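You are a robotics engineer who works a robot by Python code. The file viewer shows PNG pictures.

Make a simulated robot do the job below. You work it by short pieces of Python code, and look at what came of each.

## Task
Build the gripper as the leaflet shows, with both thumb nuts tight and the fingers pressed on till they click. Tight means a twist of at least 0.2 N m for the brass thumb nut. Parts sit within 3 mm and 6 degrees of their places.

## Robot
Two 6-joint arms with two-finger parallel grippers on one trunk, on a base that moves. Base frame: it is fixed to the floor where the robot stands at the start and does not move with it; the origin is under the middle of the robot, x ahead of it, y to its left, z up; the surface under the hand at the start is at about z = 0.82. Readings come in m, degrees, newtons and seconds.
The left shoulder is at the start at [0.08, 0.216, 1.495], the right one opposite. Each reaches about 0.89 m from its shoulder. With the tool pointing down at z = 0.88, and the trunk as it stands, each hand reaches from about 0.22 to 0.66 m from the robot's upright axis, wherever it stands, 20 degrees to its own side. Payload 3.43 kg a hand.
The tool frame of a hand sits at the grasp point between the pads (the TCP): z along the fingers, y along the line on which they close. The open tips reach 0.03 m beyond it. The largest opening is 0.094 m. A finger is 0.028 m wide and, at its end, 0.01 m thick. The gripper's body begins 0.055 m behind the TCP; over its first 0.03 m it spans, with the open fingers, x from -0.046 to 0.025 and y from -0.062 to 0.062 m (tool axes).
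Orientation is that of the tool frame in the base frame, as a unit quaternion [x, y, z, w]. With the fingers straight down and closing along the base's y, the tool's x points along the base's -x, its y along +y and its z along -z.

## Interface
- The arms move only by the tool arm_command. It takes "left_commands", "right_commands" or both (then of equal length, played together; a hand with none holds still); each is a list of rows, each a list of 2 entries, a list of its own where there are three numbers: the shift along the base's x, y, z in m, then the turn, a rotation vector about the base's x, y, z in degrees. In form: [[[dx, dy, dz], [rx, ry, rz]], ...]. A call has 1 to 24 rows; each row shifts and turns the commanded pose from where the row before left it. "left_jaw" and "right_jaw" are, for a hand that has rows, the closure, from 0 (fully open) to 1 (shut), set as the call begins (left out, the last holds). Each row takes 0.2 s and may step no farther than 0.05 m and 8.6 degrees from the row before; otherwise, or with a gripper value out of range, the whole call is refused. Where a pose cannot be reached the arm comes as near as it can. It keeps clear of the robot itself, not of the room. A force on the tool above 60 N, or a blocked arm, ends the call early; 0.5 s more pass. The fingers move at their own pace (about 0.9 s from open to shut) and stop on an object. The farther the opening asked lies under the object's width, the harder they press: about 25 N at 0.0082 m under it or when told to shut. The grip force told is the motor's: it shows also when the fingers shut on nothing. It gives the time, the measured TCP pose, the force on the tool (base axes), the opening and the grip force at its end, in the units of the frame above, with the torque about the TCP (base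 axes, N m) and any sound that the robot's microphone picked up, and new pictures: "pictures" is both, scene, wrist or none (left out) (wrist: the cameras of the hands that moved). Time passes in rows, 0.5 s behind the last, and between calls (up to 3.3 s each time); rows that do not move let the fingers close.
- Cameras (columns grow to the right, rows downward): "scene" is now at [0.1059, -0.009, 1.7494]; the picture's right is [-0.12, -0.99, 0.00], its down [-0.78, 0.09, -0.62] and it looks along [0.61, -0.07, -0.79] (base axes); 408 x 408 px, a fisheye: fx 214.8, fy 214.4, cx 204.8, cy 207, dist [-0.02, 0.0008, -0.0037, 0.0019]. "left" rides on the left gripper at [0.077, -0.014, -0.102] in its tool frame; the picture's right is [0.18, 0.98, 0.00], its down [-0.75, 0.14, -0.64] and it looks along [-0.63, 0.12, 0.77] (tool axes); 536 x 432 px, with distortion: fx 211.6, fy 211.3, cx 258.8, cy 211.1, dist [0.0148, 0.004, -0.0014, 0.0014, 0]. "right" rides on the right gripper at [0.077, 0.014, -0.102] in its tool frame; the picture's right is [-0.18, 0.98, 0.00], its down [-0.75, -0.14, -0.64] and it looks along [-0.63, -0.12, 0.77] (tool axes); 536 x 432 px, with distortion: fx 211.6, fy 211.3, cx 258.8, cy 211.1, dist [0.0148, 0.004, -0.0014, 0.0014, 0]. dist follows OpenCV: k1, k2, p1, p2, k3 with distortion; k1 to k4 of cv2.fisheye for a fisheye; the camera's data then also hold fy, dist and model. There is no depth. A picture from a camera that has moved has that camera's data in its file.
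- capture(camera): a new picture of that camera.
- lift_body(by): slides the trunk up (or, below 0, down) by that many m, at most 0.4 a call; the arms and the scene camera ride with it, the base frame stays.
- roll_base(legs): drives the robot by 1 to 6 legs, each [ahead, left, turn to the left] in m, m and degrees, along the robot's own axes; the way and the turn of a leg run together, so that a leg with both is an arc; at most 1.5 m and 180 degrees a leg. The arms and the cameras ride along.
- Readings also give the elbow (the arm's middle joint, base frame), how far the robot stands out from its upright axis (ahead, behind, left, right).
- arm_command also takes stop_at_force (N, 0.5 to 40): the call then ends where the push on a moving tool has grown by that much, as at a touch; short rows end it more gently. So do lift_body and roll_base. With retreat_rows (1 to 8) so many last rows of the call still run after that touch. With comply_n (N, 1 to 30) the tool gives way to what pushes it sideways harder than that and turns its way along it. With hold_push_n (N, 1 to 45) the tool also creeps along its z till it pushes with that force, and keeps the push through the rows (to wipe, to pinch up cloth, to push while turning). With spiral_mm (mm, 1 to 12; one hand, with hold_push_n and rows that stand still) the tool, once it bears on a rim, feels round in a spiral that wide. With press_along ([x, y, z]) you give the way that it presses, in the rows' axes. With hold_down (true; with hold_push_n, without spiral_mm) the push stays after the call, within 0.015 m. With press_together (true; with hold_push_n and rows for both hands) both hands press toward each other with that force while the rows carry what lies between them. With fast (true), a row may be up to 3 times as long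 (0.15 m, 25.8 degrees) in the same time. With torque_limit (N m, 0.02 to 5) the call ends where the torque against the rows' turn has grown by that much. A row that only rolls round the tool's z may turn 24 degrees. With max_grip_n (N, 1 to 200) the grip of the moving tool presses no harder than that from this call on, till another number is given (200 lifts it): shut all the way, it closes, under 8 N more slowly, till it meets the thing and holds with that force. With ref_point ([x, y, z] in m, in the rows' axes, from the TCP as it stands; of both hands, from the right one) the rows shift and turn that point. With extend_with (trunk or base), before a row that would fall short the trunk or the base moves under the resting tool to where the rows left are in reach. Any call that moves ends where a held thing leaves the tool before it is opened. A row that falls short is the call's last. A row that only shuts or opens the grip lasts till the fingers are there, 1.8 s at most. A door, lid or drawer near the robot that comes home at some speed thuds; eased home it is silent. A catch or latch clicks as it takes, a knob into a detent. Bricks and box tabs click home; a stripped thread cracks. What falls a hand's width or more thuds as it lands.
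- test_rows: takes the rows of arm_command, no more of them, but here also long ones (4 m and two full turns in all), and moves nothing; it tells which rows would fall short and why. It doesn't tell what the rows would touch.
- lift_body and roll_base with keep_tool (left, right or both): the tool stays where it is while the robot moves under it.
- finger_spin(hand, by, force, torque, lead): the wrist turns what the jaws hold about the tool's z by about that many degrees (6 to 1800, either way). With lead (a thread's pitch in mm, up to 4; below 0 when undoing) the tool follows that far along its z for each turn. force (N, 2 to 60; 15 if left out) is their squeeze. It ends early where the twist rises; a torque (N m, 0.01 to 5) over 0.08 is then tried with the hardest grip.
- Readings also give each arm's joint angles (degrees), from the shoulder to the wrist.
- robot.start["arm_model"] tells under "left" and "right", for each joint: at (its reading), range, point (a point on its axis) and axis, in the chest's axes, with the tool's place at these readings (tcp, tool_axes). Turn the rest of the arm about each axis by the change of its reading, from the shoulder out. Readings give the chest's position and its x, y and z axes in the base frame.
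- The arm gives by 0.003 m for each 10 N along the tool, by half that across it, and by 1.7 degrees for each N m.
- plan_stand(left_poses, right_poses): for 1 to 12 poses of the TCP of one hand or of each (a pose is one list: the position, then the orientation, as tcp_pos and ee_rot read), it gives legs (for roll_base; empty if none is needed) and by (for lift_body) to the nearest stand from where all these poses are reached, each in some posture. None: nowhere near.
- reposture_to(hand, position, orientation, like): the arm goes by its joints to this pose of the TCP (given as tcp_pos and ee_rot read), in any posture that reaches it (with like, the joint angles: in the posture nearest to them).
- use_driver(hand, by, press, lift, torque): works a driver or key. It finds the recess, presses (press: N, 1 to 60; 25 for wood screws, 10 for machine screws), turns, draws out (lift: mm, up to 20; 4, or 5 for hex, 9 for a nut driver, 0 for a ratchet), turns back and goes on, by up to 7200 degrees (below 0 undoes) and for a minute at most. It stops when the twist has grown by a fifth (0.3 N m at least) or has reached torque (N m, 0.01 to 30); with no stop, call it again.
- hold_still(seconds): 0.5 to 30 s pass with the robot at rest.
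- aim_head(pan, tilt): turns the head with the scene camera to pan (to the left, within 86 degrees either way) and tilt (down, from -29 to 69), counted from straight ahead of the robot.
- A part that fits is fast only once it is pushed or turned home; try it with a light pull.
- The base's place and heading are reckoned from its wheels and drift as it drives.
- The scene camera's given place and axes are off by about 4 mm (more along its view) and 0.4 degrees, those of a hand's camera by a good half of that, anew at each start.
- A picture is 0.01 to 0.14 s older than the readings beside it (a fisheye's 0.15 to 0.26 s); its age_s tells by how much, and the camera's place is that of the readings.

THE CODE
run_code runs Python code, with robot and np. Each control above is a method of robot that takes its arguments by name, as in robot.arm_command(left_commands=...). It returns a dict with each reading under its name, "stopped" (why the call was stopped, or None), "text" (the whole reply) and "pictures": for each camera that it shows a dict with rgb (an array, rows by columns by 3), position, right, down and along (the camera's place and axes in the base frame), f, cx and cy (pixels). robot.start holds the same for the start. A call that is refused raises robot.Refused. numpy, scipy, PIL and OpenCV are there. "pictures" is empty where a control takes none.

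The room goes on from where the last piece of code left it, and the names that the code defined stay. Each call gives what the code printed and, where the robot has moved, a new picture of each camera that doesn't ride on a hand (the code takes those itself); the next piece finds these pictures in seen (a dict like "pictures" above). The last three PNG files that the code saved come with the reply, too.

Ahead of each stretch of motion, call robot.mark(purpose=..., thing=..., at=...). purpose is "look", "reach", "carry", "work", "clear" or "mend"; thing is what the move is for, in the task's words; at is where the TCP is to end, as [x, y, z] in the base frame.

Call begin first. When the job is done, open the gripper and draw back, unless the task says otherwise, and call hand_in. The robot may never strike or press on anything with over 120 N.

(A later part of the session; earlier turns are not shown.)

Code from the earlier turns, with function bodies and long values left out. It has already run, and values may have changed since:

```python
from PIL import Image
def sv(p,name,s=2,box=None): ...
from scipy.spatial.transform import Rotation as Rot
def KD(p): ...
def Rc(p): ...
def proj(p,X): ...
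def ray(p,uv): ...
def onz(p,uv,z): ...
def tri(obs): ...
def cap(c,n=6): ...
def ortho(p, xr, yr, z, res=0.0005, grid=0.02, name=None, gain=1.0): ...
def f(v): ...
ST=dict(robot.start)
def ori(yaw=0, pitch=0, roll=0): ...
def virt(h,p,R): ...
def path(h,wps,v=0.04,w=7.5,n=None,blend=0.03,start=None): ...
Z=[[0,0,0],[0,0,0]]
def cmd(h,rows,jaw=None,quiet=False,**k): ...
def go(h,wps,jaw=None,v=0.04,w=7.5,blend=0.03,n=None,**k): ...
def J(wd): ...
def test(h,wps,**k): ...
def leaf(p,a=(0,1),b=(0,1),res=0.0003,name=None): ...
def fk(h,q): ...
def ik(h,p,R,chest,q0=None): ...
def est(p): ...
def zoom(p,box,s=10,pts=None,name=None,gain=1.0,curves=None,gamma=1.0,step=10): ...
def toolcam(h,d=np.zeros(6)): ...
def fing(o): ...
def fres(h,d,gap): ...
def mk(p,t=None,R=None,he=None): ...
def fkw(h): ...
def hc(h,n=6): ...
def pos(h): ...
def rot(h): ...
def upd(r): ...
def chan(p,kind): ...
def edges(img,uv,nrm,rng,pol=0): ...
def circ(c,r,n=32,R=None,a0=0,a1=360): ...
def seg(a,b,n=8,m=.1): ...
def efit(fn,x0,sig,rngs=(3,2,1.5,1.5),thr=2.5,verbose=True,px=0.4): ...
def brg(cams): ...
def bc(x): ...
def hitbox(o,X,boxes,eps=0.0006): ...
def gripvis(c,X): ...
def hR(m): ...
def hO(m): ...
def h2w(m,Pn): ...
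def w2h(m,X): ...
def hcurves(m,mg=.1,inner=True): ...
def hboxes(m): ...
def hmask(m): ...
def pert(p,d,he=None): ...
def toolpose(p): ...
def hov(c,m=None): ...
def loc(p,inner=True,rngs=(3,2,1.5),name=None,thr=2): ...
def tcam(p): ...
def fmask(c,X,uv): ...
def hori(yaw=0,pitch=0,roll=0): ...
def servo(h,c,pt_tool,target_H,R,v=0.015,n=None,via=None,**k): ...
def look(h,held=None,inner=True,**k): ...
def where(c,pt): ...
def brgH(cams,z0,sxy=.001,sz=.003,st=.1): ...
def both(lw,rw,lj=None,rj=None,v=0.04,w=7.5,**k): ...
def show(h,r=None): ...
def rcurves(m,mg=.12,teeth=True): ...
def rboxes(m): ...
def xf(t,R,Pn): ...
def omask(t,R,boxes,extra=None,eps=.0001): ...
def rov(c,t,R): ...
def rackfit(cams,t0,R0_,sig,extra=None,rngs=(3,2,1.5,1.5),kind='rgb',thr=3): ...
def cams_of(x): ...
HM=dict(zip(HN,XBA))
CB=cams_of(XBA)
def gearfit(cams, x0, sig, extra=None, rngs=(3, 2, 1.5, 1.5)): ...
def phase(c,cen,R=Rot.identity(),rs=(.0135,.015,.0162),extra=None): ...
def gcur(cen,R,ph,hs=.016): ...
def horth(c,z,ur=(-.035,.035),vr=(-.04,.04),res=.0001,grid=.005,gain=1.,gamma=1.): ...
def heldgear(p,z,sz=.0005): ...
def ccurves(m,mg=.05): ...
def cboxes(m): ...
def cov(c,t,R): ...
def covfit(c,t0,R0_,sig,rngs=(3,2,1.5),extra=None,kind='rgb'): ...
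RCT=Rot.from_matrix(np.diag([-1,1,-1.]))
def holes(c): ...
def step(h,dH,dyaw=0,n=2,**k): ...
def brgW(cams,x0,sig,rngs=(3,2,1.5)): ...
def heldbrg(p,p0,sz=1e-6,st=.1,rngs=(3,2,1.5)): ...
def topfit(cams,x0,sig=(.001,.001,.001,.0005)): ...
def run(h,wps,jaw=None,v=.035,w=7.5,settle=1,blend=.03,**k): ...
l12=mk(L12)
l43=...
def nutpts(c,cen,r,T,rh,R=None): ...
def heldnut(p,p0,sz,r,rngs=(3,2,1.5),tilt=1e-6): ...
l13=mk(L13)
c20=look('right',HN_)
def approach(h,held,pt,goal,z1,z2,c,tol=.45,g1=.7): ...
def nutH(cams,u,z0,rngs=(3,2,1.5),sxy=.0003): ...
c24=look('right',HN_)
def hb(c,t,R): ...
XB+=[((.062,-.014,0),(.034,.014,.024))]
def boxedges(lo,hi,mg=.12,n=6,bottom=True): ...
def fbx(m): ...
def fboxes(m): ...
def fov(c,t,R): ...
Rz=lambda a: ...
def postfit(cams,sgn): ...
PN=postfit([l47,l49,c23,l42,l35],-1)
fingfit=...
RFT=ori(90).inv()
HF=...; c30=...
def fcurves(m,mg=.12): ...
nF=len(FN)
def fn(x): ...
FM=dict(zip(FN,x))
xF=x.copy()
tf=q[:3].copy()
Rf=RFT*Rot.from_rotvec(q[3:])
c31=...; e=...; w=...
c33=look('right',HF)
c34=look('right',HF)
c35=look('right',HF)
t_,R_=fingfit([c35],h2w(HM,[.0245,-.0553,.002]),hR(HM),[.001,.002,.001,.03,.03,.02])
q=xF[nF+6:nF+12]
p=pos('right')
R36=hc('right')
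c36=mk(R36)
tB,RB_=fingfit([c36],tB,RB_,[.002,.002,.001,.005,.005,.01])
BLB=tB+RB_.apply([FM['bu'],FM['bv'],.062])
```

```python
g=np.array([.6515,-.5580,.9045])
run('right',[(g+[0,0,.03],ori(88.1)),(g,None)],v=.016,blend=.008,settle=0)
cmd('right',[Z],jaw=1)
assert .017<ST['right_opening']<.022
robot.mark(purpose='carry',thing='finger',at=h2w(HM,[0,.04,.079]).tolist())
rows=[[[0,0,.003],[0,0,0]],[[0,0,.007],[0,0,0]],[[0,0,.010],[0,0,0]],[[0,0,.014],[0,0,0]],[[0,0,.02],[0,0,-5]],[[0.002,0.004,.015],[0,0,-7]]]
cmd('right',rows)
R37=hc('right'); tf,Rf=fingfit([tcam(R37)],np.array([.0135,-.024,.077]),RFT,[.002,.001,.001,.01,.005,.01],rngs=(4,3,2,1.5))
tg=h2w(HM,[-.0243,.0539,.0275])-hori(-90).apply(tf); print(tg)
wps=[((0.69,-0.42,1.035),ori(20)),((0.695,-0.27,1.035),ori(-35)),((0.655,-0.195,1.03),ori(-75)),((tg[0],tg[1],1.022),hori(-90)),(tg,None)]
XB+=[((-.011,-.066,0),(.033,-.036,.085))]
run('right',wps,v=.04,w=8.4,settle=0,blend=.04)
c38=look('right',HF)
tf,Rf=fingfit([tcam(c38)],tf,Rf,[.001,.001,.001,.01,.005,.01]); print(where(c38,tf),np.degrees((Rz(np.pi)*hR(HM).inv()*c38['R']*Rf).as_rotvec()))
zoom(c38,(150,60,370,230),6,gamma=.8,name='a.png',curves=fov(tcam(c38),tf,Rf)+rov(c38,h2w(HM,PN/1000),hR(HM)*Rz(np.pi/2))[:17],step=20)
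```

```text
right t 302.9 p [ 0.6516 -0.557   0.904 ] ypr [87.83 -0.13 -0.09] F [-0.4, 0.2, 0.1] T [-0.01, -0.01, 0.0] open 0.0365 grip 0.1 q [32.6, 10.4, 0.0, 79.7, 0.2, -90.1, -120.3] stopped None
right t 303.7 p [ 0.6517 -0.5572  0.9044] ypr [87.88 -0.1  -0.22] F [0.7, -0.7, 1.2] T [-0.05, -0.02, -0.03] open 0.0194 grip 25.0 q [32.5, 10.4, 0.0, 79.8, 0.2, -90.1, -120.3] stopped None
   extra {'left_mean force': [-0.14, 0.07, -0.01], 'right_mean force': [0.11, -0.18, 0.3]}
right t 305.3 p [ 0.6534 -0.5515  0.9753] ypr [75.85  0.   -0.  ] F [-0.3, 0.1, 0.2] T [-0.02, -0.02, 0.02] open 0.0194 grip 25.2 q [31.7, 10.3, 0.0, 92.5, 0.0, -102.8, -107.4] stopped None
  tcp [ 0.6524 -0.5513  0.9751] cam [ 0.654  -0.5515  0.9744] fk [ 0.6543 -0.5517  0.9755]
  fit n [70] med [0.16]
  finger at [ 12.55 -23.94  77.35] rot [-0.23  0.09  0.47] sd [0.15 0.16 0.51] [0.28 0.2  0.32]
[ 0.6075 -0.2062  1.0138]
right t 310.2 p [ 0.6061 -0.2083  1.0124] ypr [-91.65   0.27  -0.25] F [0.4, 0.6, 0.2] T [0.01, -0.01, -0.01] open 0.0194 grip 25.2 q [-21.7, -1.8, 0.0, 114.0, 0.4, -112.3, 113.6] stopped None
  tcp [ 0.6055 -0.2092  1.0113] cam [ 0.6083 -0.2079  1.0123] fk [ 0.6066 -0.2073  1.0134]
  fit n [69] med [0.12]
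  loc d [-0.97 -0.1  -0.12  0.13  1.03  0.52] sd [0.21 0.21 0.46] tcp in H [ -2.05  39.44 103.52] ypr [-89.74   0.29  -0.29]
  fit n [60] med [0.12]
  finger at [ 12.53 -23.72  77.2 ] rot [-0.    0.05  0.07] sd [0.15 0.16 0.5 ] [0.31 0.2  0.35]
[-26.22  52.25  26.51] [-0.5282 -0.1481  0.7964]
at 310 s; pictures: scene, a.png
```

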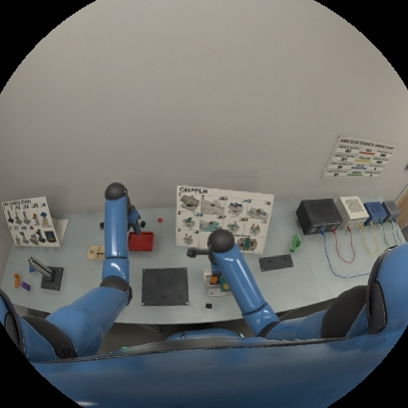

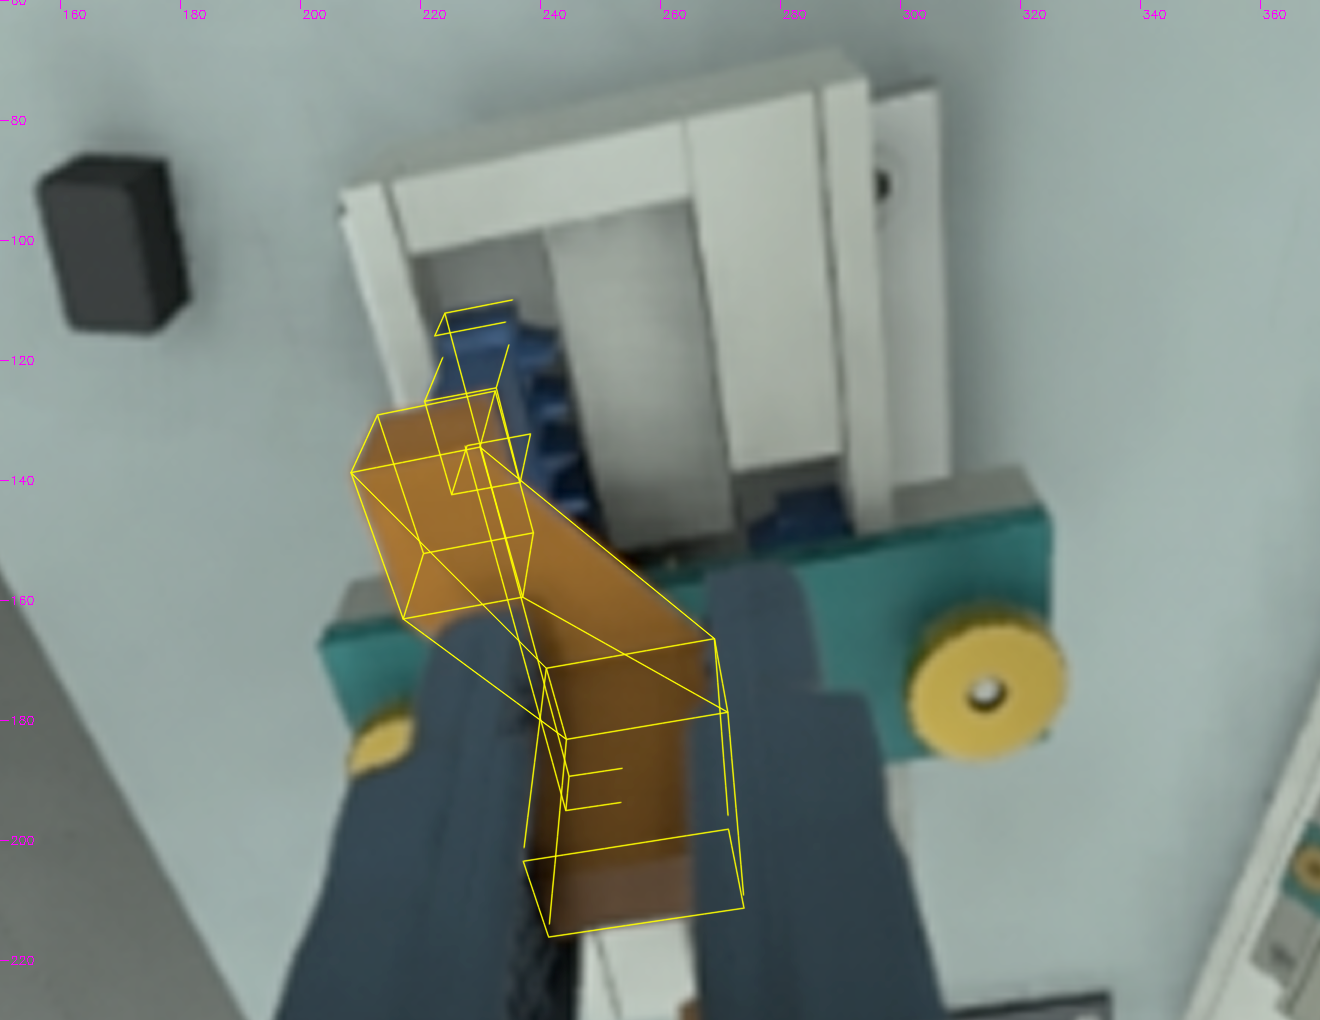

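```python
goal=np.array([-24.15,53.8])
step('right',[1.4,1.3,-3],-0.6,n=2)
c39=look('right',HF); w=where(c39,tf); print(w,np.degrees((Rz(np.pi)*hR(HM).inv()*c39['R']*Rf).as_rotvec())); e=goal-w[:2]
if np.linalg.norm(e)>.45:
    step('right',[*(e*.85),min(0,21-w[2])],n=1); c39=look('right',HF); w=where(c39,tf); print(w); e=goal-w[:2]
if np.linalg.norm(e)<0.9:
    robot.mark(purpose='work',thing='finger',at=h2w(HM,[0,.041,.079]).tolist())
    r=cmd('right',[[hR(HM).apply([*(e*.0006),-.001]).tolist(),[0,0,0]]]+[[[0,0,-0.001],[0,0,0]]]*4+[[[0,0,-0.0015],[0,0,0]]]*14,stop_at_force=5)
    c40=look('right',HF); print(where(c40,tf))
    zoom(c40,(170,80,340,230),5,gamma=.8,name='a.png',step=20)
```

```text
right t 310.8 p [ 0.6091 -0.2067  1.0099] ypr [-92.15   0.31  -0.29] F [-0.5, -0.4, -0.8] T [0.03, 0.0, -0.01] open 0.0194 grip 25.0 q [-21.7, -1.5, 0.0, 113.2, 0.4, -111.8, 114.1] stopped None
  tcp [ 0.6093 -0.2071  1.009 ] cam [ 0.6093 -0.2068  1.0094] fk [ 0.609  -0.2063  1.0109]
  fit n [66] med [0.13]
  loc d [-1.05 -0.02 -0.4  -0.33  1.18  0.34] sd [0.2  0.21 0.42] tcp in H [  0.21  40.89 100.65] ypr [-90.27   0.28  -0.33]
[-23.9   53.91  23.65] [-0.5153 -0.1877  0.2657]
right t 315.0 p [ 0.6081 -0.2062  0.9887] ypr [-92.22   0.02  -0.33] F [0.0, 0.5, 1.5] T [-0.12, 0.03, -0.03] open 0.0194 grip 24.6 q [-21.8, -2.2, 0.0, 110.0, 0.2, -108.1, 114.1] stopped stopped in row 18 (right hand): the force on the tool changed by as much as was asked; the commanded pose now lies on the row's line, as far along as the tool got
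   extra {'heard': 'snap'}
  tcp [ 0.6075 -0.2061  0.988 ] cam [ 0.6103 -0.2073  0.9888] fk [ 0.6087 -0.2063  0.9895]
  fit n [52] med [0.14]
  loc d [-0.84 -0.04 -0.38 -0.37  0.16  0.47] sd [0.18 0.18 0.49] tcp in H [ 0.07 41.   79.58] ypr [-90.3   -0.01  -0.33]
[-24.04  53.64   2.52]
at 315 s; pictures: scene, a.png
```

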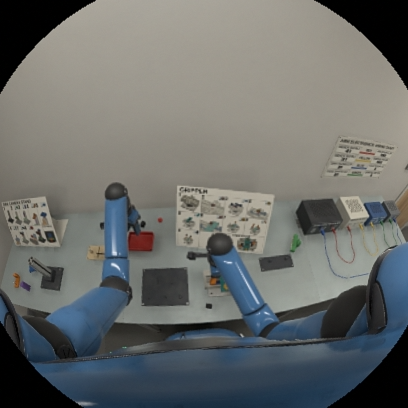

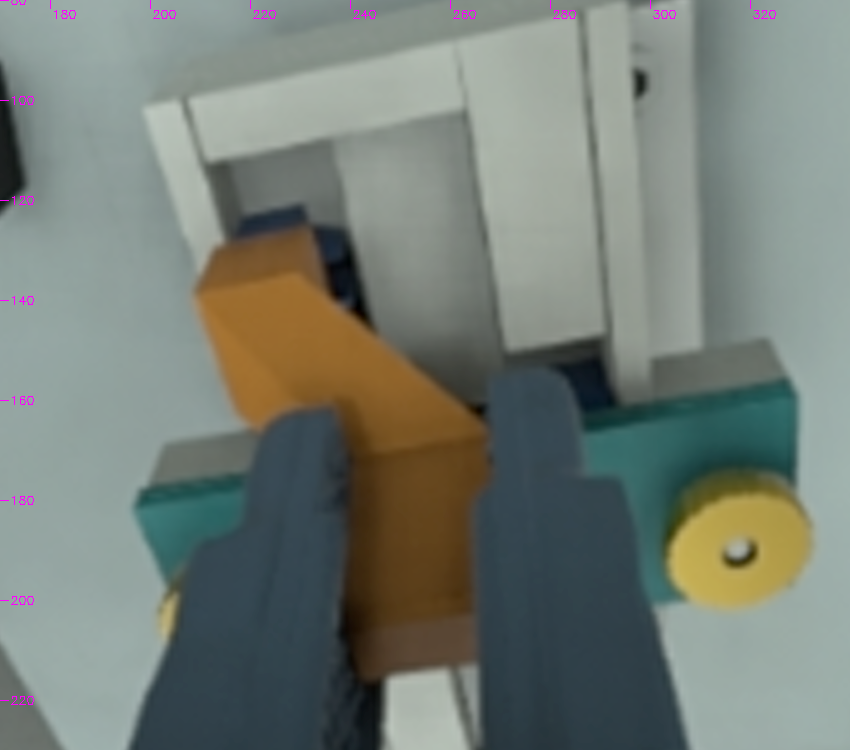

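```python
r=cmd('right',[[[0,0,-0.0008],[0,0,0]]]*10,stop_at_force=12)
c41=look('right',HF); print(where(c41,tf))
r=cmd('right',[[[0,0,0.0008],[0,0,0]]]*10,stop_at_force=5)
c42=look('right',HF); w=where(c42,tf); print(w)
if r['stopped'] and w[2]<5:
    robot.mark(purpose='clear',thing='finger',at=(pos('right')+[0,.045,.02]).tolist())
    cmd('right',[[[0,float(np.clip(54.8-w[1],-1,1))*.0008,-0.0005],[0,0,0]],Z,Z],jaw=J(.036))
    c43=look('right',HF)
    t_,R_=fingfit([c43],h2w(HM,[-.024,.0545,.002]),hR(HM)*Rz(np.pi),[.001,.002,.001,.03,.03,.02]); print('B in H',w2h(HM,t_)*1000)
PNM=['a','b','h']
def padfit(cams,x0,sig,rngs=(4,3,2,1.5)):
    def fn(x):
        lo,hi=np.array([-x[0],-x[1],0]),np.array([x[0],x[1],x[2]]); P_=np.vstack(boxedges(lo,hi,.15)); R=Rz(x[6]); o=[]
        for k,c in enumerate(cams):
            t=x[3:6]+x[7+3*k:10+3*k]; o.append((c,'rgb',xf(t,R,P_),omask(t,R,[(lo,hi)])))
        return o
    x,sd=efit(fn,np.r_[x0,np.zeros(3*len(cams))],np.r_[sig,[.0006]*(3*len(cams))],rngs=rngs,thr=3); print('  pad',x[:6]*1000,np.degrees(x[6])); return x
xP1=padfit([CB[1],CB[2],c20,c24,c30,c38],[.013,.008,.027,.507,-.173,.82,np.radians(80)],[.001,.001,.003,.003,.003,.001,.05])
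xP2=padfit([l12,l13,l43,CB[0]],[*xP1[:3],.960,.120,.82,np.radians(-25)],[.0005,.0005,.001,.003,.003,.001,.05])
```

```text
right t 317.4 p [ 0.6093 -0.2052  0.9884] ypr [-92.12  -0.17  -0.43] F [-0.4, -0.5, 0.4] T [-0.07, 0.02, -0.02] open 0.0194 grip 25.7 q [-22.0, -1.9, 0.0, 109.8, 0.0, -108.3, 114.2] stopped stopped in row 10 (right hand): the force on the tool changed by as much as was asked; the commanded pose now lies on the row's line, as far along as the tool got
  tcp [ 0.6086 -0.2051  0.987 ] cam [ 0.6091 -0.2068  0.9877] fk [ 0.6101 -0.2054  0.9899]
  fit n [53] med [0.11]
  loc d [-0.93 -0.34 -0.42 -0.52  0.28  0.32] sd [0.18 0.18 0.49] tcp in H [ 0.61 41.56 79.21] ypr [-90.23  -0.21  -0.45]
[-23.68  53.91   2.15]
right t 319.0 p [ 0.609  -0.2069  0.9893] ypr [-92.53   0.13   0.01] F [-0.7, 0.0, -1.0] T [0.02, -0.03, -0.01] open 0.0194 grip 25.2 q [-21.7, -2.2, 0.0, 110.1, 0.2, -107.9, 114.3] stopped stopped in row 5 (right hand): the force on the tool changed by as much as was asked; the commanded pose now lies on the row's line, as far along as the tool got
  tcp [ 0.6083 -0.207   0.9886] cam [ 0.6104 -0.2082  0.9875] fk [ 0.6098 -0.2067  0.99  ]
  fit n [46] med [0.09]
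  loc d [-1.12  0.15 -0.21 -0.02  0.49  0.73] sd [0.19 0.17 0.44] tcp in H [ 0.57 40.57 79.86] ypr [-90.58   0.12  -0.06]
[-23.1   53.5    2.71]
right t 319.9 p [ 0.6086 -0.2058  0.9889] ypr [-92.53   0.13   0.  ] F [0.1, 0.4, 0.8] T [0.01, 0.0, 0.01] open 0.0362 grip 0.1 q [-21.9, -2.2, 0.0, 110.0, 0.2, -107.8, 114.5] stopped None
   extra {'left_mean force': [-0.7, -0.25, -0.26], 'right_mean force': [0.1, -0.08, -0.35]}
  tcp [ 0.6076 -0.2061  0.9883] cam [ 0.6095 -0.2073  0.988 ] fk [ 0.6095 -0.2056  0.9894]
  fit n [46] med [0.14]
  loc d [-0.39  0.33 -0.46 -0.25  0.17  0.95] sd [0.19 0.18 0.48] tcp in H [ 0.72 41.75 79.33] ypr [-90.58   0.11  -0.07]
  fit n [105] med [0.16]
  finger at [ 584.71 -193.34  910.86] rot [ 0.03  0.29 -0.25] sd [0.12 0.12 0.35] [0.27 0.13 0.38]
B in H [-23.597   53.4397   1.8807]
  fit n [57, 58, 23, 46, 58, 54] med [0.13, 0.12, 0.12, 0.22, 0.16, 0.1]
  pad [  13.0296    8.4063   26.8503  505.8992 -171.3717  820.1727] 75.15271504076108
  fit n [0, 0, 47, 0] med [None, None, 0.08, None]
  pad [ 13.1314   8.4847  26.8544 956.6091 121.2154 819.8612] -24.258686180350757
at 320 s; pictures: scene
```

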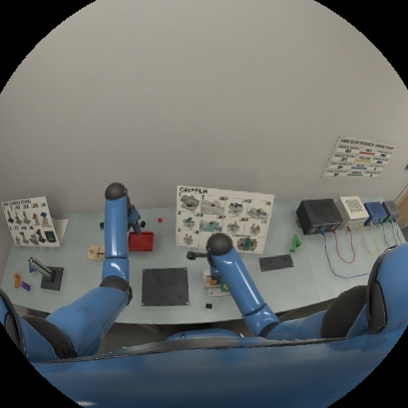

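```python
P2=xP2[3:6].copy(); P1=xP1[3:6].copy()
p=pos('right')
lw=[((P2[0],P2[1],1.215),ori(-24.3))]
rw=[(p+[-.003,.05,.012],None),((0.51,-0.165,1.01),None),((0.49,-0.45,1.005),None),((0.29,-0.68,1.0),ori(-90))]
n_=max(len(path('left',lw)),len(path('right',rw))); print(n_)
t=robot.test_rows(left_commands=path('left',lw,n=n_),right_commands=path('right',rw,n=n_)); print(t['text'])
ch=np.array(ST['chest position'])-[0,0,.31]; print(ik('left',[P2[0],P2[1],.855],ori(-24),ch),ik('right',[.29,-.68,.69],ori(-90),ch))
print(np.round(p+np.cumsum([r_[0] for r_ in path('right',rw,n=n_)],0),3)[:9])
```

```text
20
right hand would fall short: row 11, 12, 13, 14, 15, 16, 17, 18, 19, 20 (row 11: the arm would meet the robot's body; short by 0.006 m and 0.0 degrees; another posture of the arm reaches the last pose; with extend_with the robot looks for a place from which the rows are in reach)
(array([  2.,  63.,   0.,  34.,   0., -97., -26.]), 0.0, array([0.637, 0.111, 1.056])) (array([  91.,   -0.,    0.,  110.,   -0., -110.,   -1.]), 0.0, array([ 0.297, -0.368,  0.824]))
[[ 0.607 -0.187  0.993]
 [ 0.595 -0.16   1.001]
 [ 0.56  -0.16   1.005]
 [ 0.524 -0.167  1.009]
 [ 0.508 -0.193  1.01 ]
 [ 0.505 -0.232  1.009]
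 [ 0.503 -0.271  1.008]
 [ 0.5   -0.311  1.007]
 [ 0.497 -0.35   1.007]]
at 320 s; pictures: scene
```

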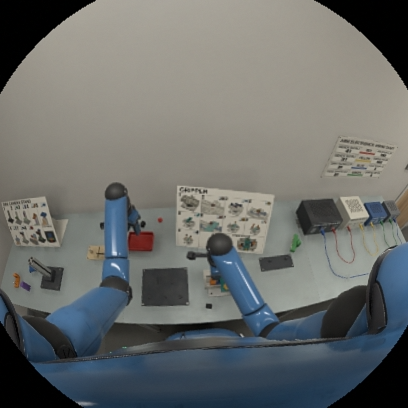

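```python
p=pos('right')
rw=[((p[0],p[1],1.025),None),(h2w(HM,[0,-.11,1.025-HM['z']]),None),((0.585,-0.47,1.02),None),((0.47,-0.62,1.01),None),((0.29,-0.68,1.0),ori(-90))]
n_=max(len(path('left',lw)),len(path('right',rw))); print(n_)
t=robot.test_rows(left_commands=path('left',lw,n=n_),right_commands=path('right',rw,n=n_)); print(t['text'])
print(np.round(w2h(HM,p+np.cumsum([r_[0] for r_ in path('right',rw,n=n_)],0))*1000,1)[:7])
if 'every row' in t['text']:
    robot.mark(purpose='reach',thing='finger pad',at=[P2[0],P2[1],0.857])
    both(lw,rw,lj=J(.034))
    print(ST['stands out'],ST['right_elbow'],ST['left_elbow'])
    L51=hc('left'); l51=mk(L51); S6=cap('scene')
    sv(S6,'a.png',3,(60,130,408,400)); sv(L51,'b.png',2,(0,0,536,300))
```

```text
19
every row is in reach
[[   0.7   41.7   98.9]
 [   0.6   20.6  116. ]
 [   0.4  -17.5  116. ]
 [   0.2  -55.7  116. ]
 [  -0.1  -93.8  115.9]
 [  -2.8 -131.8  115. ]
 [  -7.6 -169.7  113.4]]
left t 324.2 p [0.9562 0.122  1.2149] ypr [-24.44  -0.1    0.04] F [0.8, -0.4, -0.4] T [-0.01, -0.01, 0.04] open 0.0345 grip 0.1 q [1.9, 64.5, 0.0, 40.6, 0.0, -105.0, -26.5] stopped None
right t 324.2 p [ 0.2885 -0.6805  1.002 ] ypr [-90.06   0.09  -0.04] F [0.0, -0.2, -0.8] T [0.02, 0.03, 0.02] open 0.0362 grip 0.1 q [91.5, 0.1, 0.0, 109.8, 0.0, -110.0, -1.3] stopped None
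[0.788, 0.399, 0.378, 0.61] [0.2934, -0.3688, 1.135] [0.6384, 0.1065, 1.3759]
  tcp [0.9565 0.122  1.2143] cam [0.9553 0.1219 1.2145] fk [0.956  0.1219 1.2155]
at 324 s; pictures: scene, a.png, b.png
```

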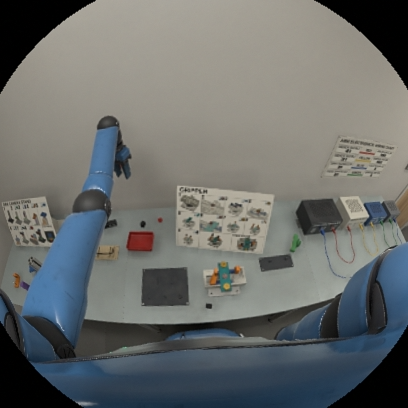

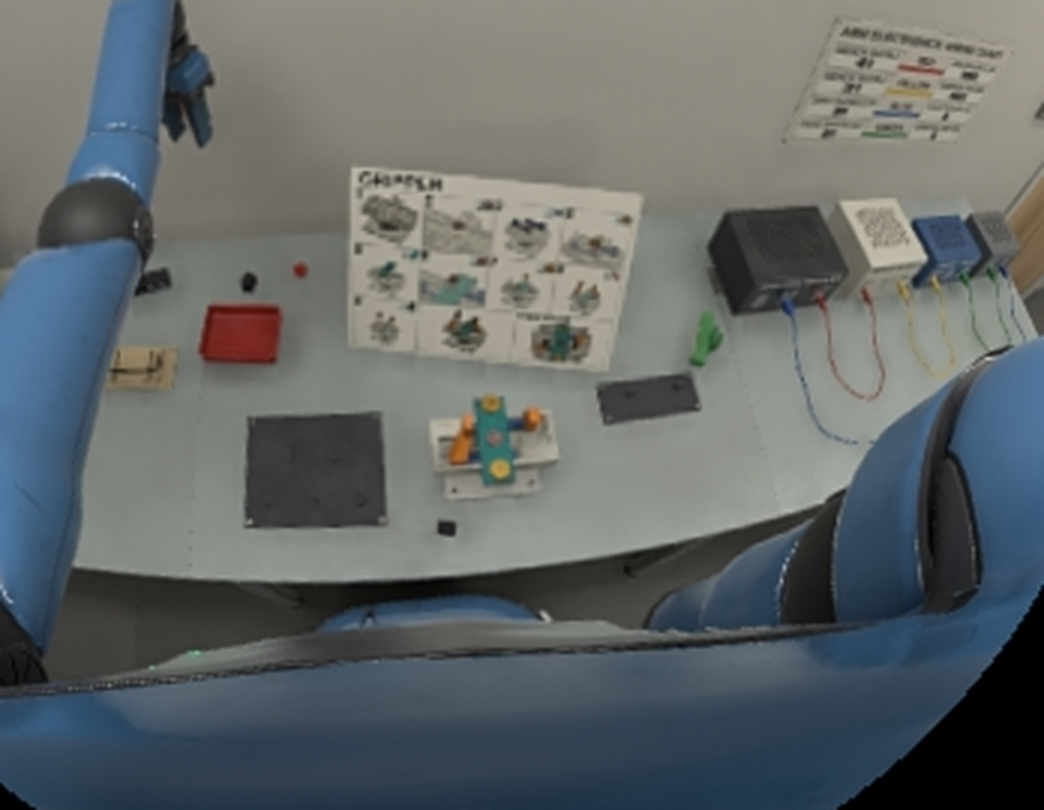

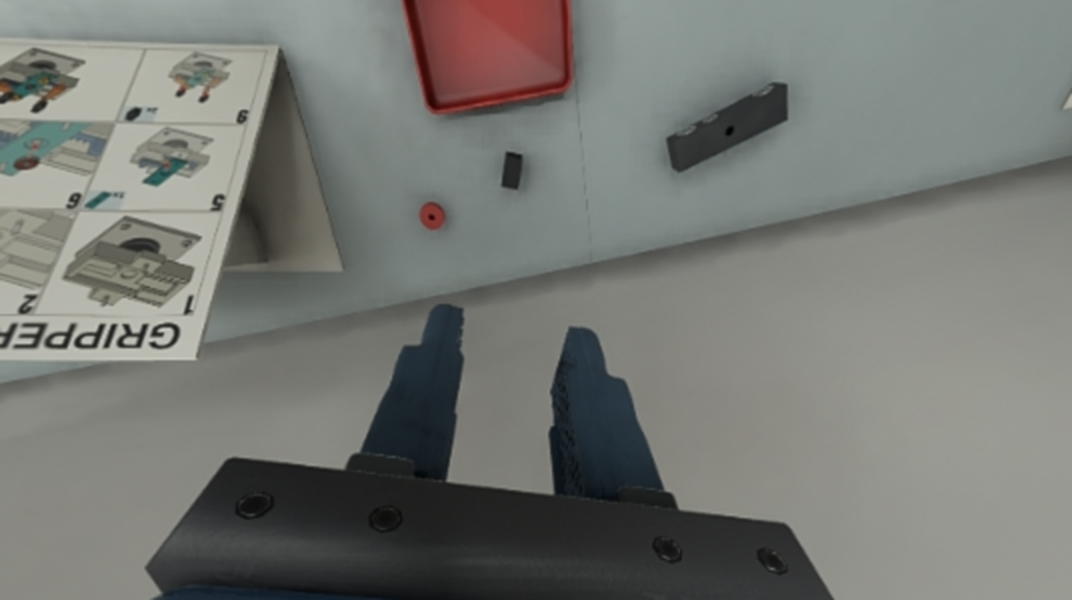

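```python
r=upd(robot.lift_body(by=-0.315)); show('left',r); print(ST['chest position'])
L52=hc('left'); l52=mk(L52)
x=padfit([l52],[*xP1[:3],*P2,xP2[6]],[.0002,.0002,.0003,.003,.003,.001,.05]); P2=x[3:6]+x[7:10]; yp=np.degrees(x[6])
run('left',[((P2[0],P2[1],.883),ori(yp)),((P2[0],P2[1],.859),None)],v=.014,blend=.008)
cmd('left',[Z],jaw=1,max_grip_n=200)
L53=hc('left')
PLO,PHI=np.array([-.013,-.0084,0]),np.array([.013,.0084,.0268])
def padpose(c,t0,R0_,sig,rngs=(3,2,1.5),thr=2,extra=None):
    P_=np.vstack(boxedges(PLO,PHI,.15,8))
    def fn(x):
        t=t0+x[:3]; R=R0_*Rot.from_rotvec(x[3:]); return [(k,'rgb',xf(t,R,P_),omask(t,R,[(PLO,PHI)],extra)) for k in c]
    x,sd=efit(fn,np.zeros(6),sig,rngs=rngs,thr=thr); print('  pad at',np.round((t0+x[:3])*1000,2),np.round(np.degrees(x[3:]),2),'sd',np.round(sd[:3]*1000,2),np.round(np.degrees(sd[3:]),2)); return t0+x[:3],R0_*Rot.from_rotvec(x[3:])
def pov(c,t,R): return [proj(c,xf(t,R,k)[:,:3]) for k in boxedges(PLO,PHI,0)]
l53=mk(L53); t0=l53['R'].inv().apply(P2-l53['t']); print(t0); t0[1]=0
tp,Rp=padpose([tcam(L53)],t0,RCT,[.002,.0003,.0007,.003,.01,.003])
zoom(L53,(215,130,300,220),8,gamma=.55,name='a.png',curves=pov(tcam(L53),tp,Rp))
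```

```text
left t 328.6 p [0.9549 0.1207 0.9005] ypr [-24.46  -0.2    0.07] F [0.6, -0.4, -0.3] T [0.02, -0.03, 0.02] open 0.0345 grip 0.0 q [1.9, 64.5, 0.0, 40.9, 0.0, -105.2, -26.4] stopped None
[0.2158, -0.117, 1.1786]
  tcp [0.9554 0.1199 0.901 ] cam [0.9554 0.1211 0.9008] fk [0.9545 0.1214 0.9   ]
  fit n [60] med [0.16]
  pad [ 13.0829   8.4042  26.9863 956.3899 119.689  820.1881] -24.211600551558075
left t 329.9 p [0.9566 0.1203 0.8575] ypr [-23.97  -0.11  -0.02] F [0.8, 0.2, -0.2] T [0.01, -0.01, 0.0] open 0.0345 grip 0.0 q [1.8, 63.8, 0.0, 34.8, 0.0, -98.5, -25.8] stopped None
left t 330.9 p [0.9572 0.1205 0.8575] ypr [-23.97   0.42  -0.14] F [0.5, 0.8, 1.3] T [-0.05, 0.01, 0.02] open 0.0162 grip 24.7 q [1.8, 64.8, 0.0, 32.7, -0.1, -97.9, -25.8] stopped None
   extra {'left_mean force': [0.17, -0.05, 0.04], 'right_mean force': [0.15, 0.02, 0.17]}
  tcp [0.9575 0.1203 0.8571] cam [0.9572 0.1188 0.8587] fk [0.9568 0.1206 0.8578]
[ 0.0002 -0.0006  0.0376]
  fit n [30] med [0.22]
  pad at [ 0.8  -0.18 37.03] [-0.   -0.04  0.01] sd [0.26 0.13 0.45] [0.17 0.48 0.17]
at 331 s; pictures: scene, a.png
```

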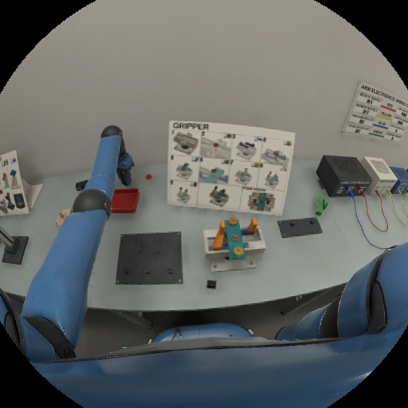

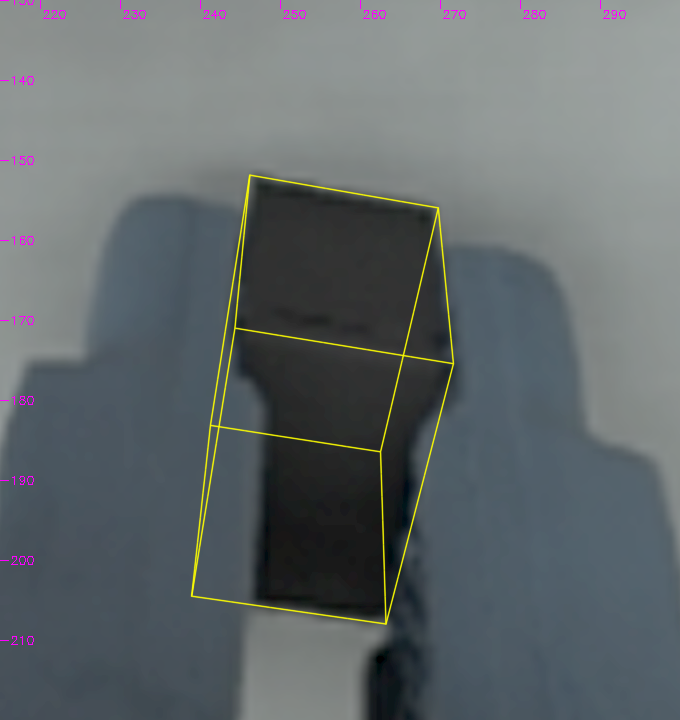

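```python
tp=np.array([.0006,0,.0373])
robot.mark(purpose='carry',thing='finger pad',at=h2w(HM,[0,-.0424,.097]).tolist())
r=upd(robot.lift_body(by=0.316)); show('left',r); print(ST['chest position'])
XB+=[((.011,.066,0),(-.033,.035,.085))]
tg=h2w(HM,[.0003,-.0424,.084+.025])-hori(0).apply(tp)
run('left',[((0.76,0.0,1.11),ori(-12)),((tg[0]+.005,tg[1]+.01,1.066),hori(0)),(tg,None)],v=.04,blend=.06)
HP=[((-.014,-.01,.009),(.015,.01,.039))]
l54=look('left',HP)
padpose([tcam(l54)],tp,RCT,[.002,.0003,.0007,.003,.01,.003])
def hvis(c,X,uv): return gripvis(c,X)
tA_,RA_=fingfit([l54],h2w(HM,[.0241,-.0551,.0017]),hR(HM),[.001,.002,.0004,.01,.01,.01],extra=hvis)
tB_,RB2=fingfit([l54],h2w(HM,[-.0237,.0535,.0017]),hR(HM)*Rz(np.pi),[.001,.002,.0004,.01,.01,.01],extra=hvis)
bt=np.array([FM['bu'],FM['bv'],.082]); print('A',w2h(HM,tA_)*1000,w2h(HM,tA_+RA_.apply(bt))*1000,'B',w2h(HM,tB_)*1000,w2h(HM,tB_+RB2.apply(bt))*1000,where(l54,tp))
zoom(l54,(190,70,400,220),6.5,gamma=.7,name='a.png',curves=fov(l54,tA_,RA_)+fov(l54,tB_,RB2),step=20)
```

```text
left t 335.5 p [0.9563 0.1195 1.1738] ypr [-23.96   0.22  -0.08] F [0.6, -0.2, 0.0] T [0.02, -0.03, 0.0] open 0.0161 grip 25.4 q [1.8, 64.2, 0.0, 33.8, -0.1, -98.2, -25.9] stopped None
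[0.2156, -0.1181, 1.4961]
Traceback (most recent call last):
  File "code92", line 7, in <module>
    run('left',[((0.76,0.0,1.11),ori(-12)),((tg[0]+.005,tg[1]+.01,1.066),hori(0)),(tg,None)],v=.04,blend=.06)
    ~~~^^^^^^^^^^^^^^^^^^^^^^^^^^^^^^^^^^^^^^^^^^^^^^^^^^^^^^^^^^^^^^^^^^^^^^^^^^^^^^^^^^^^^^^^^^^^^^^^^^^^^^
  File "code59", line 6, in run
    if 'every row' not in t['text']: raise RuntimeError(t['text'])
                                     ^^^^^^^^^^^^^^^^^^^^^^^^^^^^^
RuntimeError: left hand would fall short: row 4, 5, 6, 7, 8, 9, 10, 12 (row 4: joint 5 at its end (1 is at the shoulder); short by 0.02 m and 1.0 degrees; another posture of the arm reaches the last pose; with extend_with the robot looks for a place from which the rows are in reach)
at 335 s; pictures: scene
```

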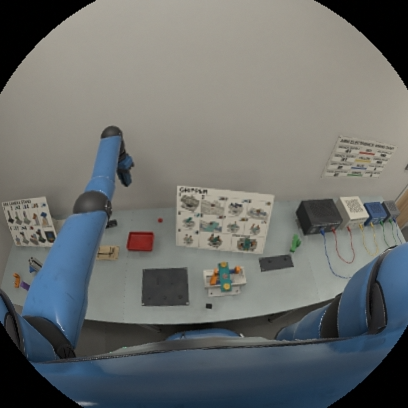

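```python
run('left',[((0.80,-0.03,1.07),ori(-14)),((tg[0]+.06,tg[1]+.05,1.058),hori(0)),(tg,None)],v=.04,blend=.06)
HP=[((-.014,-.01,.009),(.015,.01,.039))]
l54=look('left',HP)
padpose([tcam(l54)],tp,RCT,[.002,.0003,.0007,.003,.01,.003])
def hvis(c,X,uv): return gripvis(c,X)
tA_,RA_=fingfit([l54],h2w(HM,[.0241,-.0551,.0017]),hR(HM),[.001,.002,.0004,.01,.01,.01],extra=hvis)
tB_,RB2=fingfit([l54],h2w(HM,[-.0237,.0535,.0017]),hR(HM)*Rz(np.pi),[.001,.002,.0004,.01,.01,.01],extra=hvis)
bt=np.array([FM['bu'],FM['bv'],.082]); print('A',w2h(HM,tA_)*1000,w2h(HM,tA_+RA_.apply(bt))*1000,'B',w2h(HM,tB_)*1000,w2h(HM,tB_+RB2.apply(bt))*1000,where(l54,tp))
zoom(l54,(190,70,400,220),6.5,gamma=.7,name='a.png',curves=fov(l54,tA_,RA_)+fov(l54,tB_,RB2),step=20)
```

```text
left t 339.1 p [ 0.6051 -0.2914  1.0566] ypr [-2.19  0.06  0.25] F [-0.3, -0.5, 0.0] T [-0.02, -0.01, -0.03] open 0.0161 grip 25.0 q [-51.6, 25.3, 0.0, 85.4, -0.1, -110.8, 49.3] stopped None
  tcp [ 0.6053 -0.2905  1.0561] cam [ 0.6072 -0.2918  1.0557] fk [ 0.6049 -0.2922  1.0572]
  fit n [129] med [0.1]
  loc d [1.21 0.31 0.54 0.9  0.77 0.43] sd [0.23 0.25 0.33] tcp in H [  1.63 -43.84 148.1 ] ypr [-0.29  0.04  0.28]
  fit n [33] med [0.15]
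  pad at [ 0.64 -0.22 37.38] [0.01 0.8  0.02] sd [0.25 0.13 0.42] [0.17 0.38 0.17]
  fit n [57] med [0.16]
  finger at [ 628.85 -302.89  910.66] rot [-0.05 -0.06  0.03] sd [0.26 0.17 0.39] [0.24 0.2  0.4 ]
  fit n [132] med [0.15]
  finger at [ 584.14 -193.62  910.6 ] rot [-0.15 -0.01 -0.19] sd [0.12 0.19 0.35] [0.17 0.15 0.29]
A [ 24.0777 -54.6136   1.6817] [  0.0451 -41.7691  83.6464] B [-24.156   53.1404   1.6179] [-0.2418 40.0676 83.5812] [  1.01 -43.66 110.8 ]
at 339 s; pictures: scene, a.png
```

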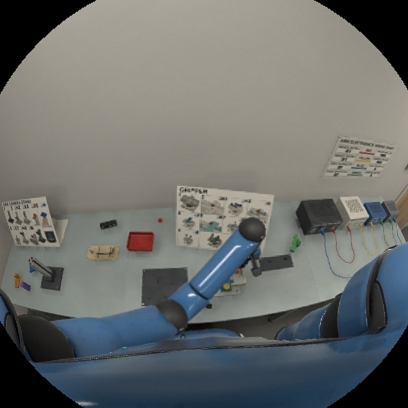

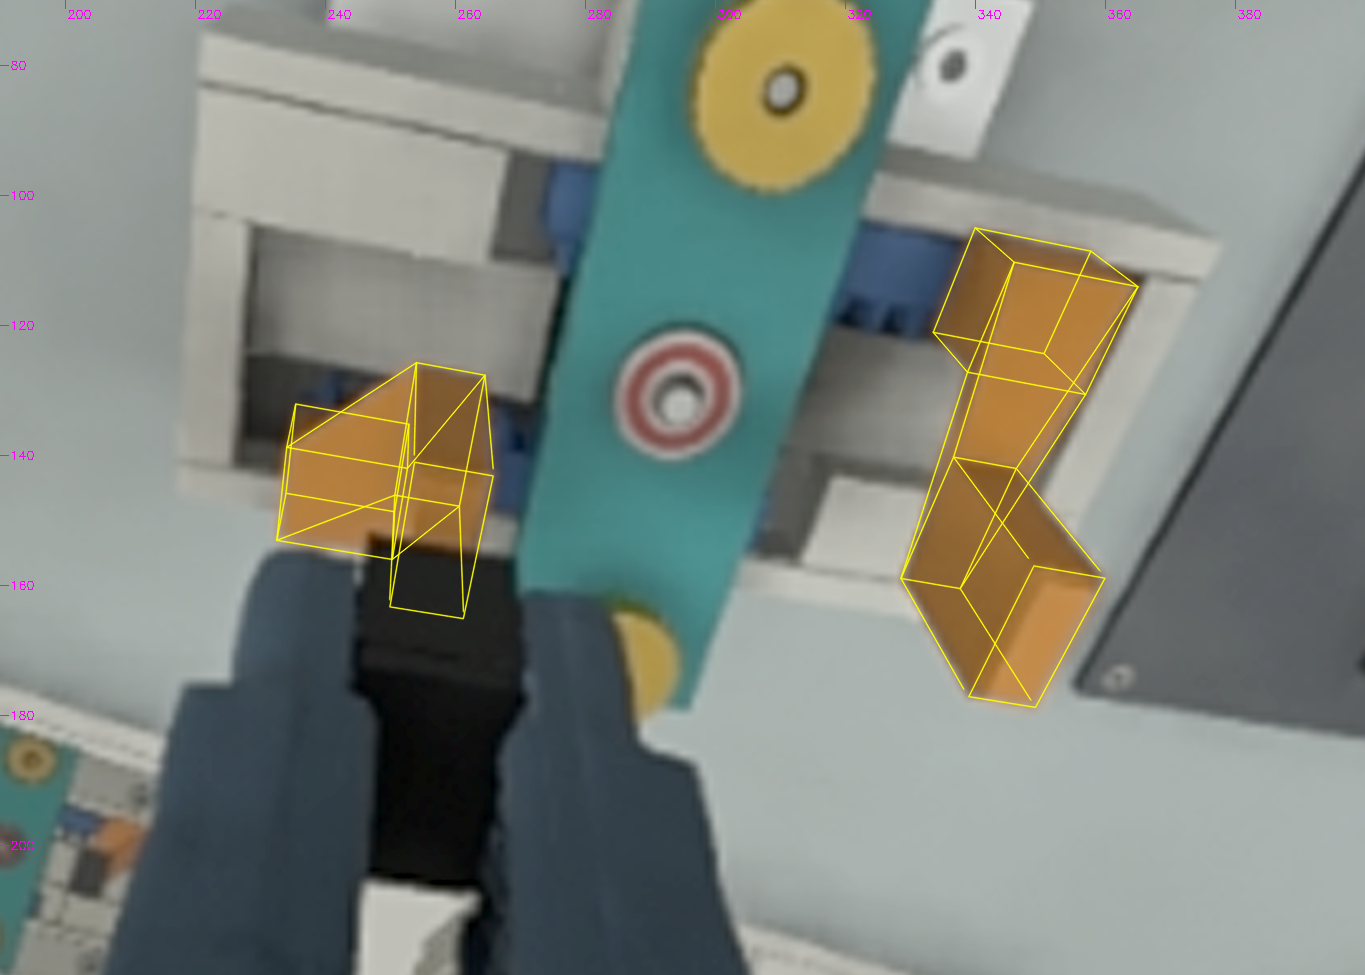

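```python
tp=np.array([.0006,-.0001,.0373])
w=where(l54,tp); goal=np.array([0.05,-41.9]); e=goal-w[:2]
step('left',[*(e*.8),88-w[2]],0.25,n=4)
l55=look('left',HP); w=where(l55,tp); print(w); e=goal-w[:2]
if np.linalg.norm(e)>.45:
    step('left',[*(e*.85),min(0,86-w[2])],n=1); l55=look('left',HP); w=where(l55,tp); print(w); e=goal-w[:2]
if np.linalg.norm(e)<0.9:
    robot.mark(purpose='work',thing='finger pad',at=h2w(HM,[0,-.042,.097]).tolist())
    r=cmd('left',[[hR(HM).apply([*(e*.0006),-.001]).tolist(),[0,0,0]]]+[[[0,0,-0.001],[0,0,0]]]*5+[[[0,0,-0.0018],[0,0,0]]]*10+[[[0,0,-0.0012],[0,0,0]]]*8,stop_at_force=4)
    l56=look('left',HP); print(where(l56,tp))
    padpose([tcam(l56)],tp,RCT,[.002,.0003,.0007,.003,.01,.003])
    zoom(l56,(190,70,400,230),5,gamma=.7,name='a.png',step=20)
```

```text
left t 340.2 p [ 0.6056 -0.2889  1.0335] ypr [-1.71 -0.04  0.1 ] F [0.0, 0.2, 0.4] T [0.02, -0.02, 0.04] open 0.0161 grip 24.5 q [-51.4, 24.1, 0.0, 83.1, -0.1, -107.2, 49.6] stopped None
  tcp [ 0.6063 -0.2883  1.0328] cam [ 0.6052 -0.2888  1.0335] fk [ 0.6049 -0.2896  1.0342]
  fit n [130] med [0.12]
  loc d [ 0.81  0.92 -0.53  1.53  0.28  0.2 ] sd [0.19 0.22 0.28] tcp in H [  0.9  -40.61 124.18] ypr [ 0.18 -0.04  0.21]
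[  0.32 -40.57  86.88]
left t 340.7 p [ 0.6048 -0.2903  1.0328] ypr [-1.71 -0.01  0.19] F [0.2, -0.6, 0.3] T [0.04, 0.0, 0.0] open 0.0161 grip 25.5 q [-51.5, 24.2, 0.0, 82.8, -0.1, -107.1, 49.7] stopped None
  tcp [ 0.6052 -0.2903  1.0322] cam [ 0.6069 -0.2894  1.0331] fk [ 0.6045 -0.2904  1.0335]
  fit n [130] med [0.12]
  loc d [ 0.84  0.93 -0.24  1.12  0.52  0.15] sd [0.19 0.22 0.28] tcp in H [  0.89 -41.65 123.85] ypr [ 0.17 -0.01  0.27]
[  0.3  -41.58  86.55]
left t 345.1 p [ 0.6042 -0.2898  1.0081] ypr [-1.71 -0.01  0.14] F [-1.4, -0.9, -0.2] T [0.02, 0.03, 0.01] open 0.0161 grip 25.3 q [-51.6, 23.5, 0.0, 79.4, -0.1, -103.0, 49.8] stopped stopped in row 19 (left hand): the force on the tool changed by as much as was asked; the commanded pose now lies on the row's line, as far along as the tool got
  tcp [ 0.605  -0.2893  1.0077] cam [ 0.6051 -0.2894  1.0084] fk [ 0.6035 -0.2903  1.0085]
  fit n [125] med [0.12]
  loc d [ 1.12  0.47 -0.11  1.24  1.68  0.37] sd [0.16 0.18 0.26] tcp in H [  0.16 -41.86  99.2 ] ypr [0.19 0.06 0.23]
[ -0.48 -41.81  61.9 ]
  fit n [32] med [0.14]
  pad at [ 0.7  -0.2  37.32] [0.02 0.82 0.01] sd [0.26 0.13 0.43] [0.17 0.4  0.17]
at 345 s; pictures: scene, a.png
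```

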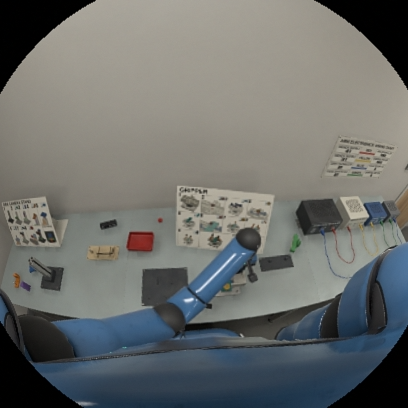

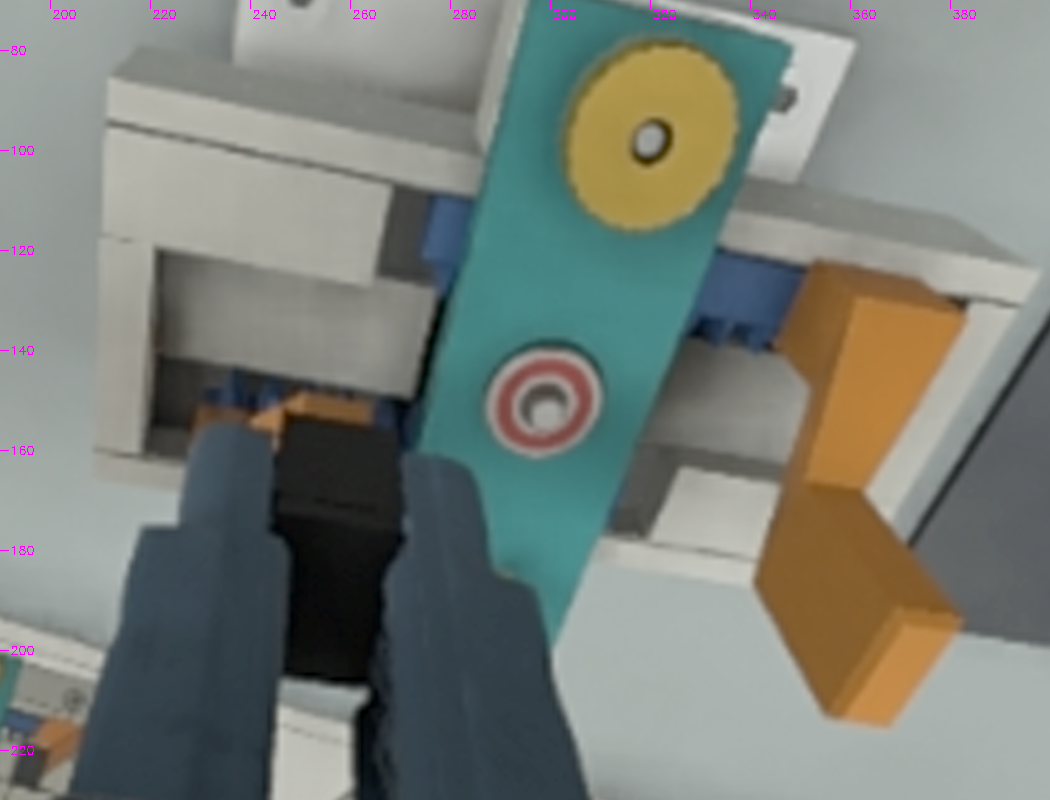

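```python
r=cmd('left',[[[0,0,-0.0008],[0,0,0]]]*11,stop_at_force=10)
l57=look('left',HP); print(where(l57,tp))
padpose([tcam(l57)],tp,RCT,[.002,.0003,.0007,.003,.01,.003])
```

```text
left t 347.1 p [ 0.6065 -0.2891  1.0087] ypr [-1.72  0.08  0.1 ] F [-0.9, 0.7, 1.8] T [0.04, 0.06, -0.02] open 0.0161 grip 25.0 q [-51.4, 23.7, 0.0, 79.2, 0.0, -103.0, 49.6] stopped stopped in row 7 (left hand): the force on the tool changed by as much as was asked; the commanded pose now lies on the row's line, as far along as the tool got
  tcp [ 0.6062 -0.2885  1.0093] cam [ 0.6056 -0.29    1.0079] fk [ 0.6068 -0.2897  1.0082]
  fit n [126] med [0.11]
  loc d [ 0.1   0.28 -0.    1.37  1.88 -0.09] sd [0.16 0.18 0.26] tcp in H [  1.25 -41.67  99.4 ] ypr [0.16 0.15 0.2 ]
[  0.55 -41.64  62.1 ]
  fit n [32] med [0.15]
  pad at [ 0.72 -0.21 37.3 ] [0.02 0.86 0.01] sd [0.25 0.13 0.42] [0.17 0.39 0.17]
at 347 s; pictures: scene
```

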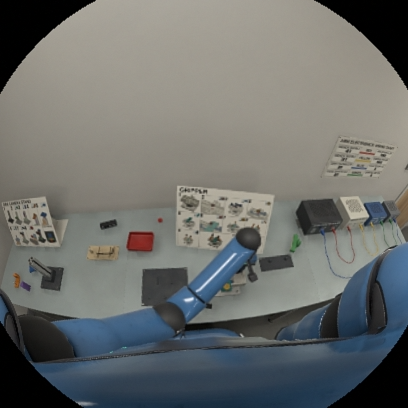

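```python
r=cmd('left',[[[0,0,0.0008],[0,0,0]]]*7,stop_at_force=3)
l58=look('left',HP); print(where(l58,tp))
Image.fromarray(np.hstack([zoom(c,(215,130,300,215),7,gamma=.6) for c in (l57,l58)])).save('a.png')
```

```text
left t 348.8 p [ 0.6057 -0.2889  1.0126] ypr [-1.71  0.03  0.23] F [-1.1, 0.7, 0.4] T [0.01, 0.02, -0.01] open 0.0161 grip 25.5 q [-51.5, 23.6, 0.0, 80.1, -0.1, -103.9, 49.7] stopped None
  tcp [ 0.6057 -0.2887  1.0129] cam [ 0.6056 -0.2897  1.0144] fk [ 0.6056 -0.2891  1.0123]
  fit n [127] med [0.1]
  loc d [0.41 0.17 0.5  0.32 0.22 0.81] sd [0.16 0.19 0.26] tcp in H [  0.82 -41.45 104.49] ypr [0.21 0.01 0.26]
[  0.21 -41.38  67.19]
at 349 s; pictures: scene, a.png
```

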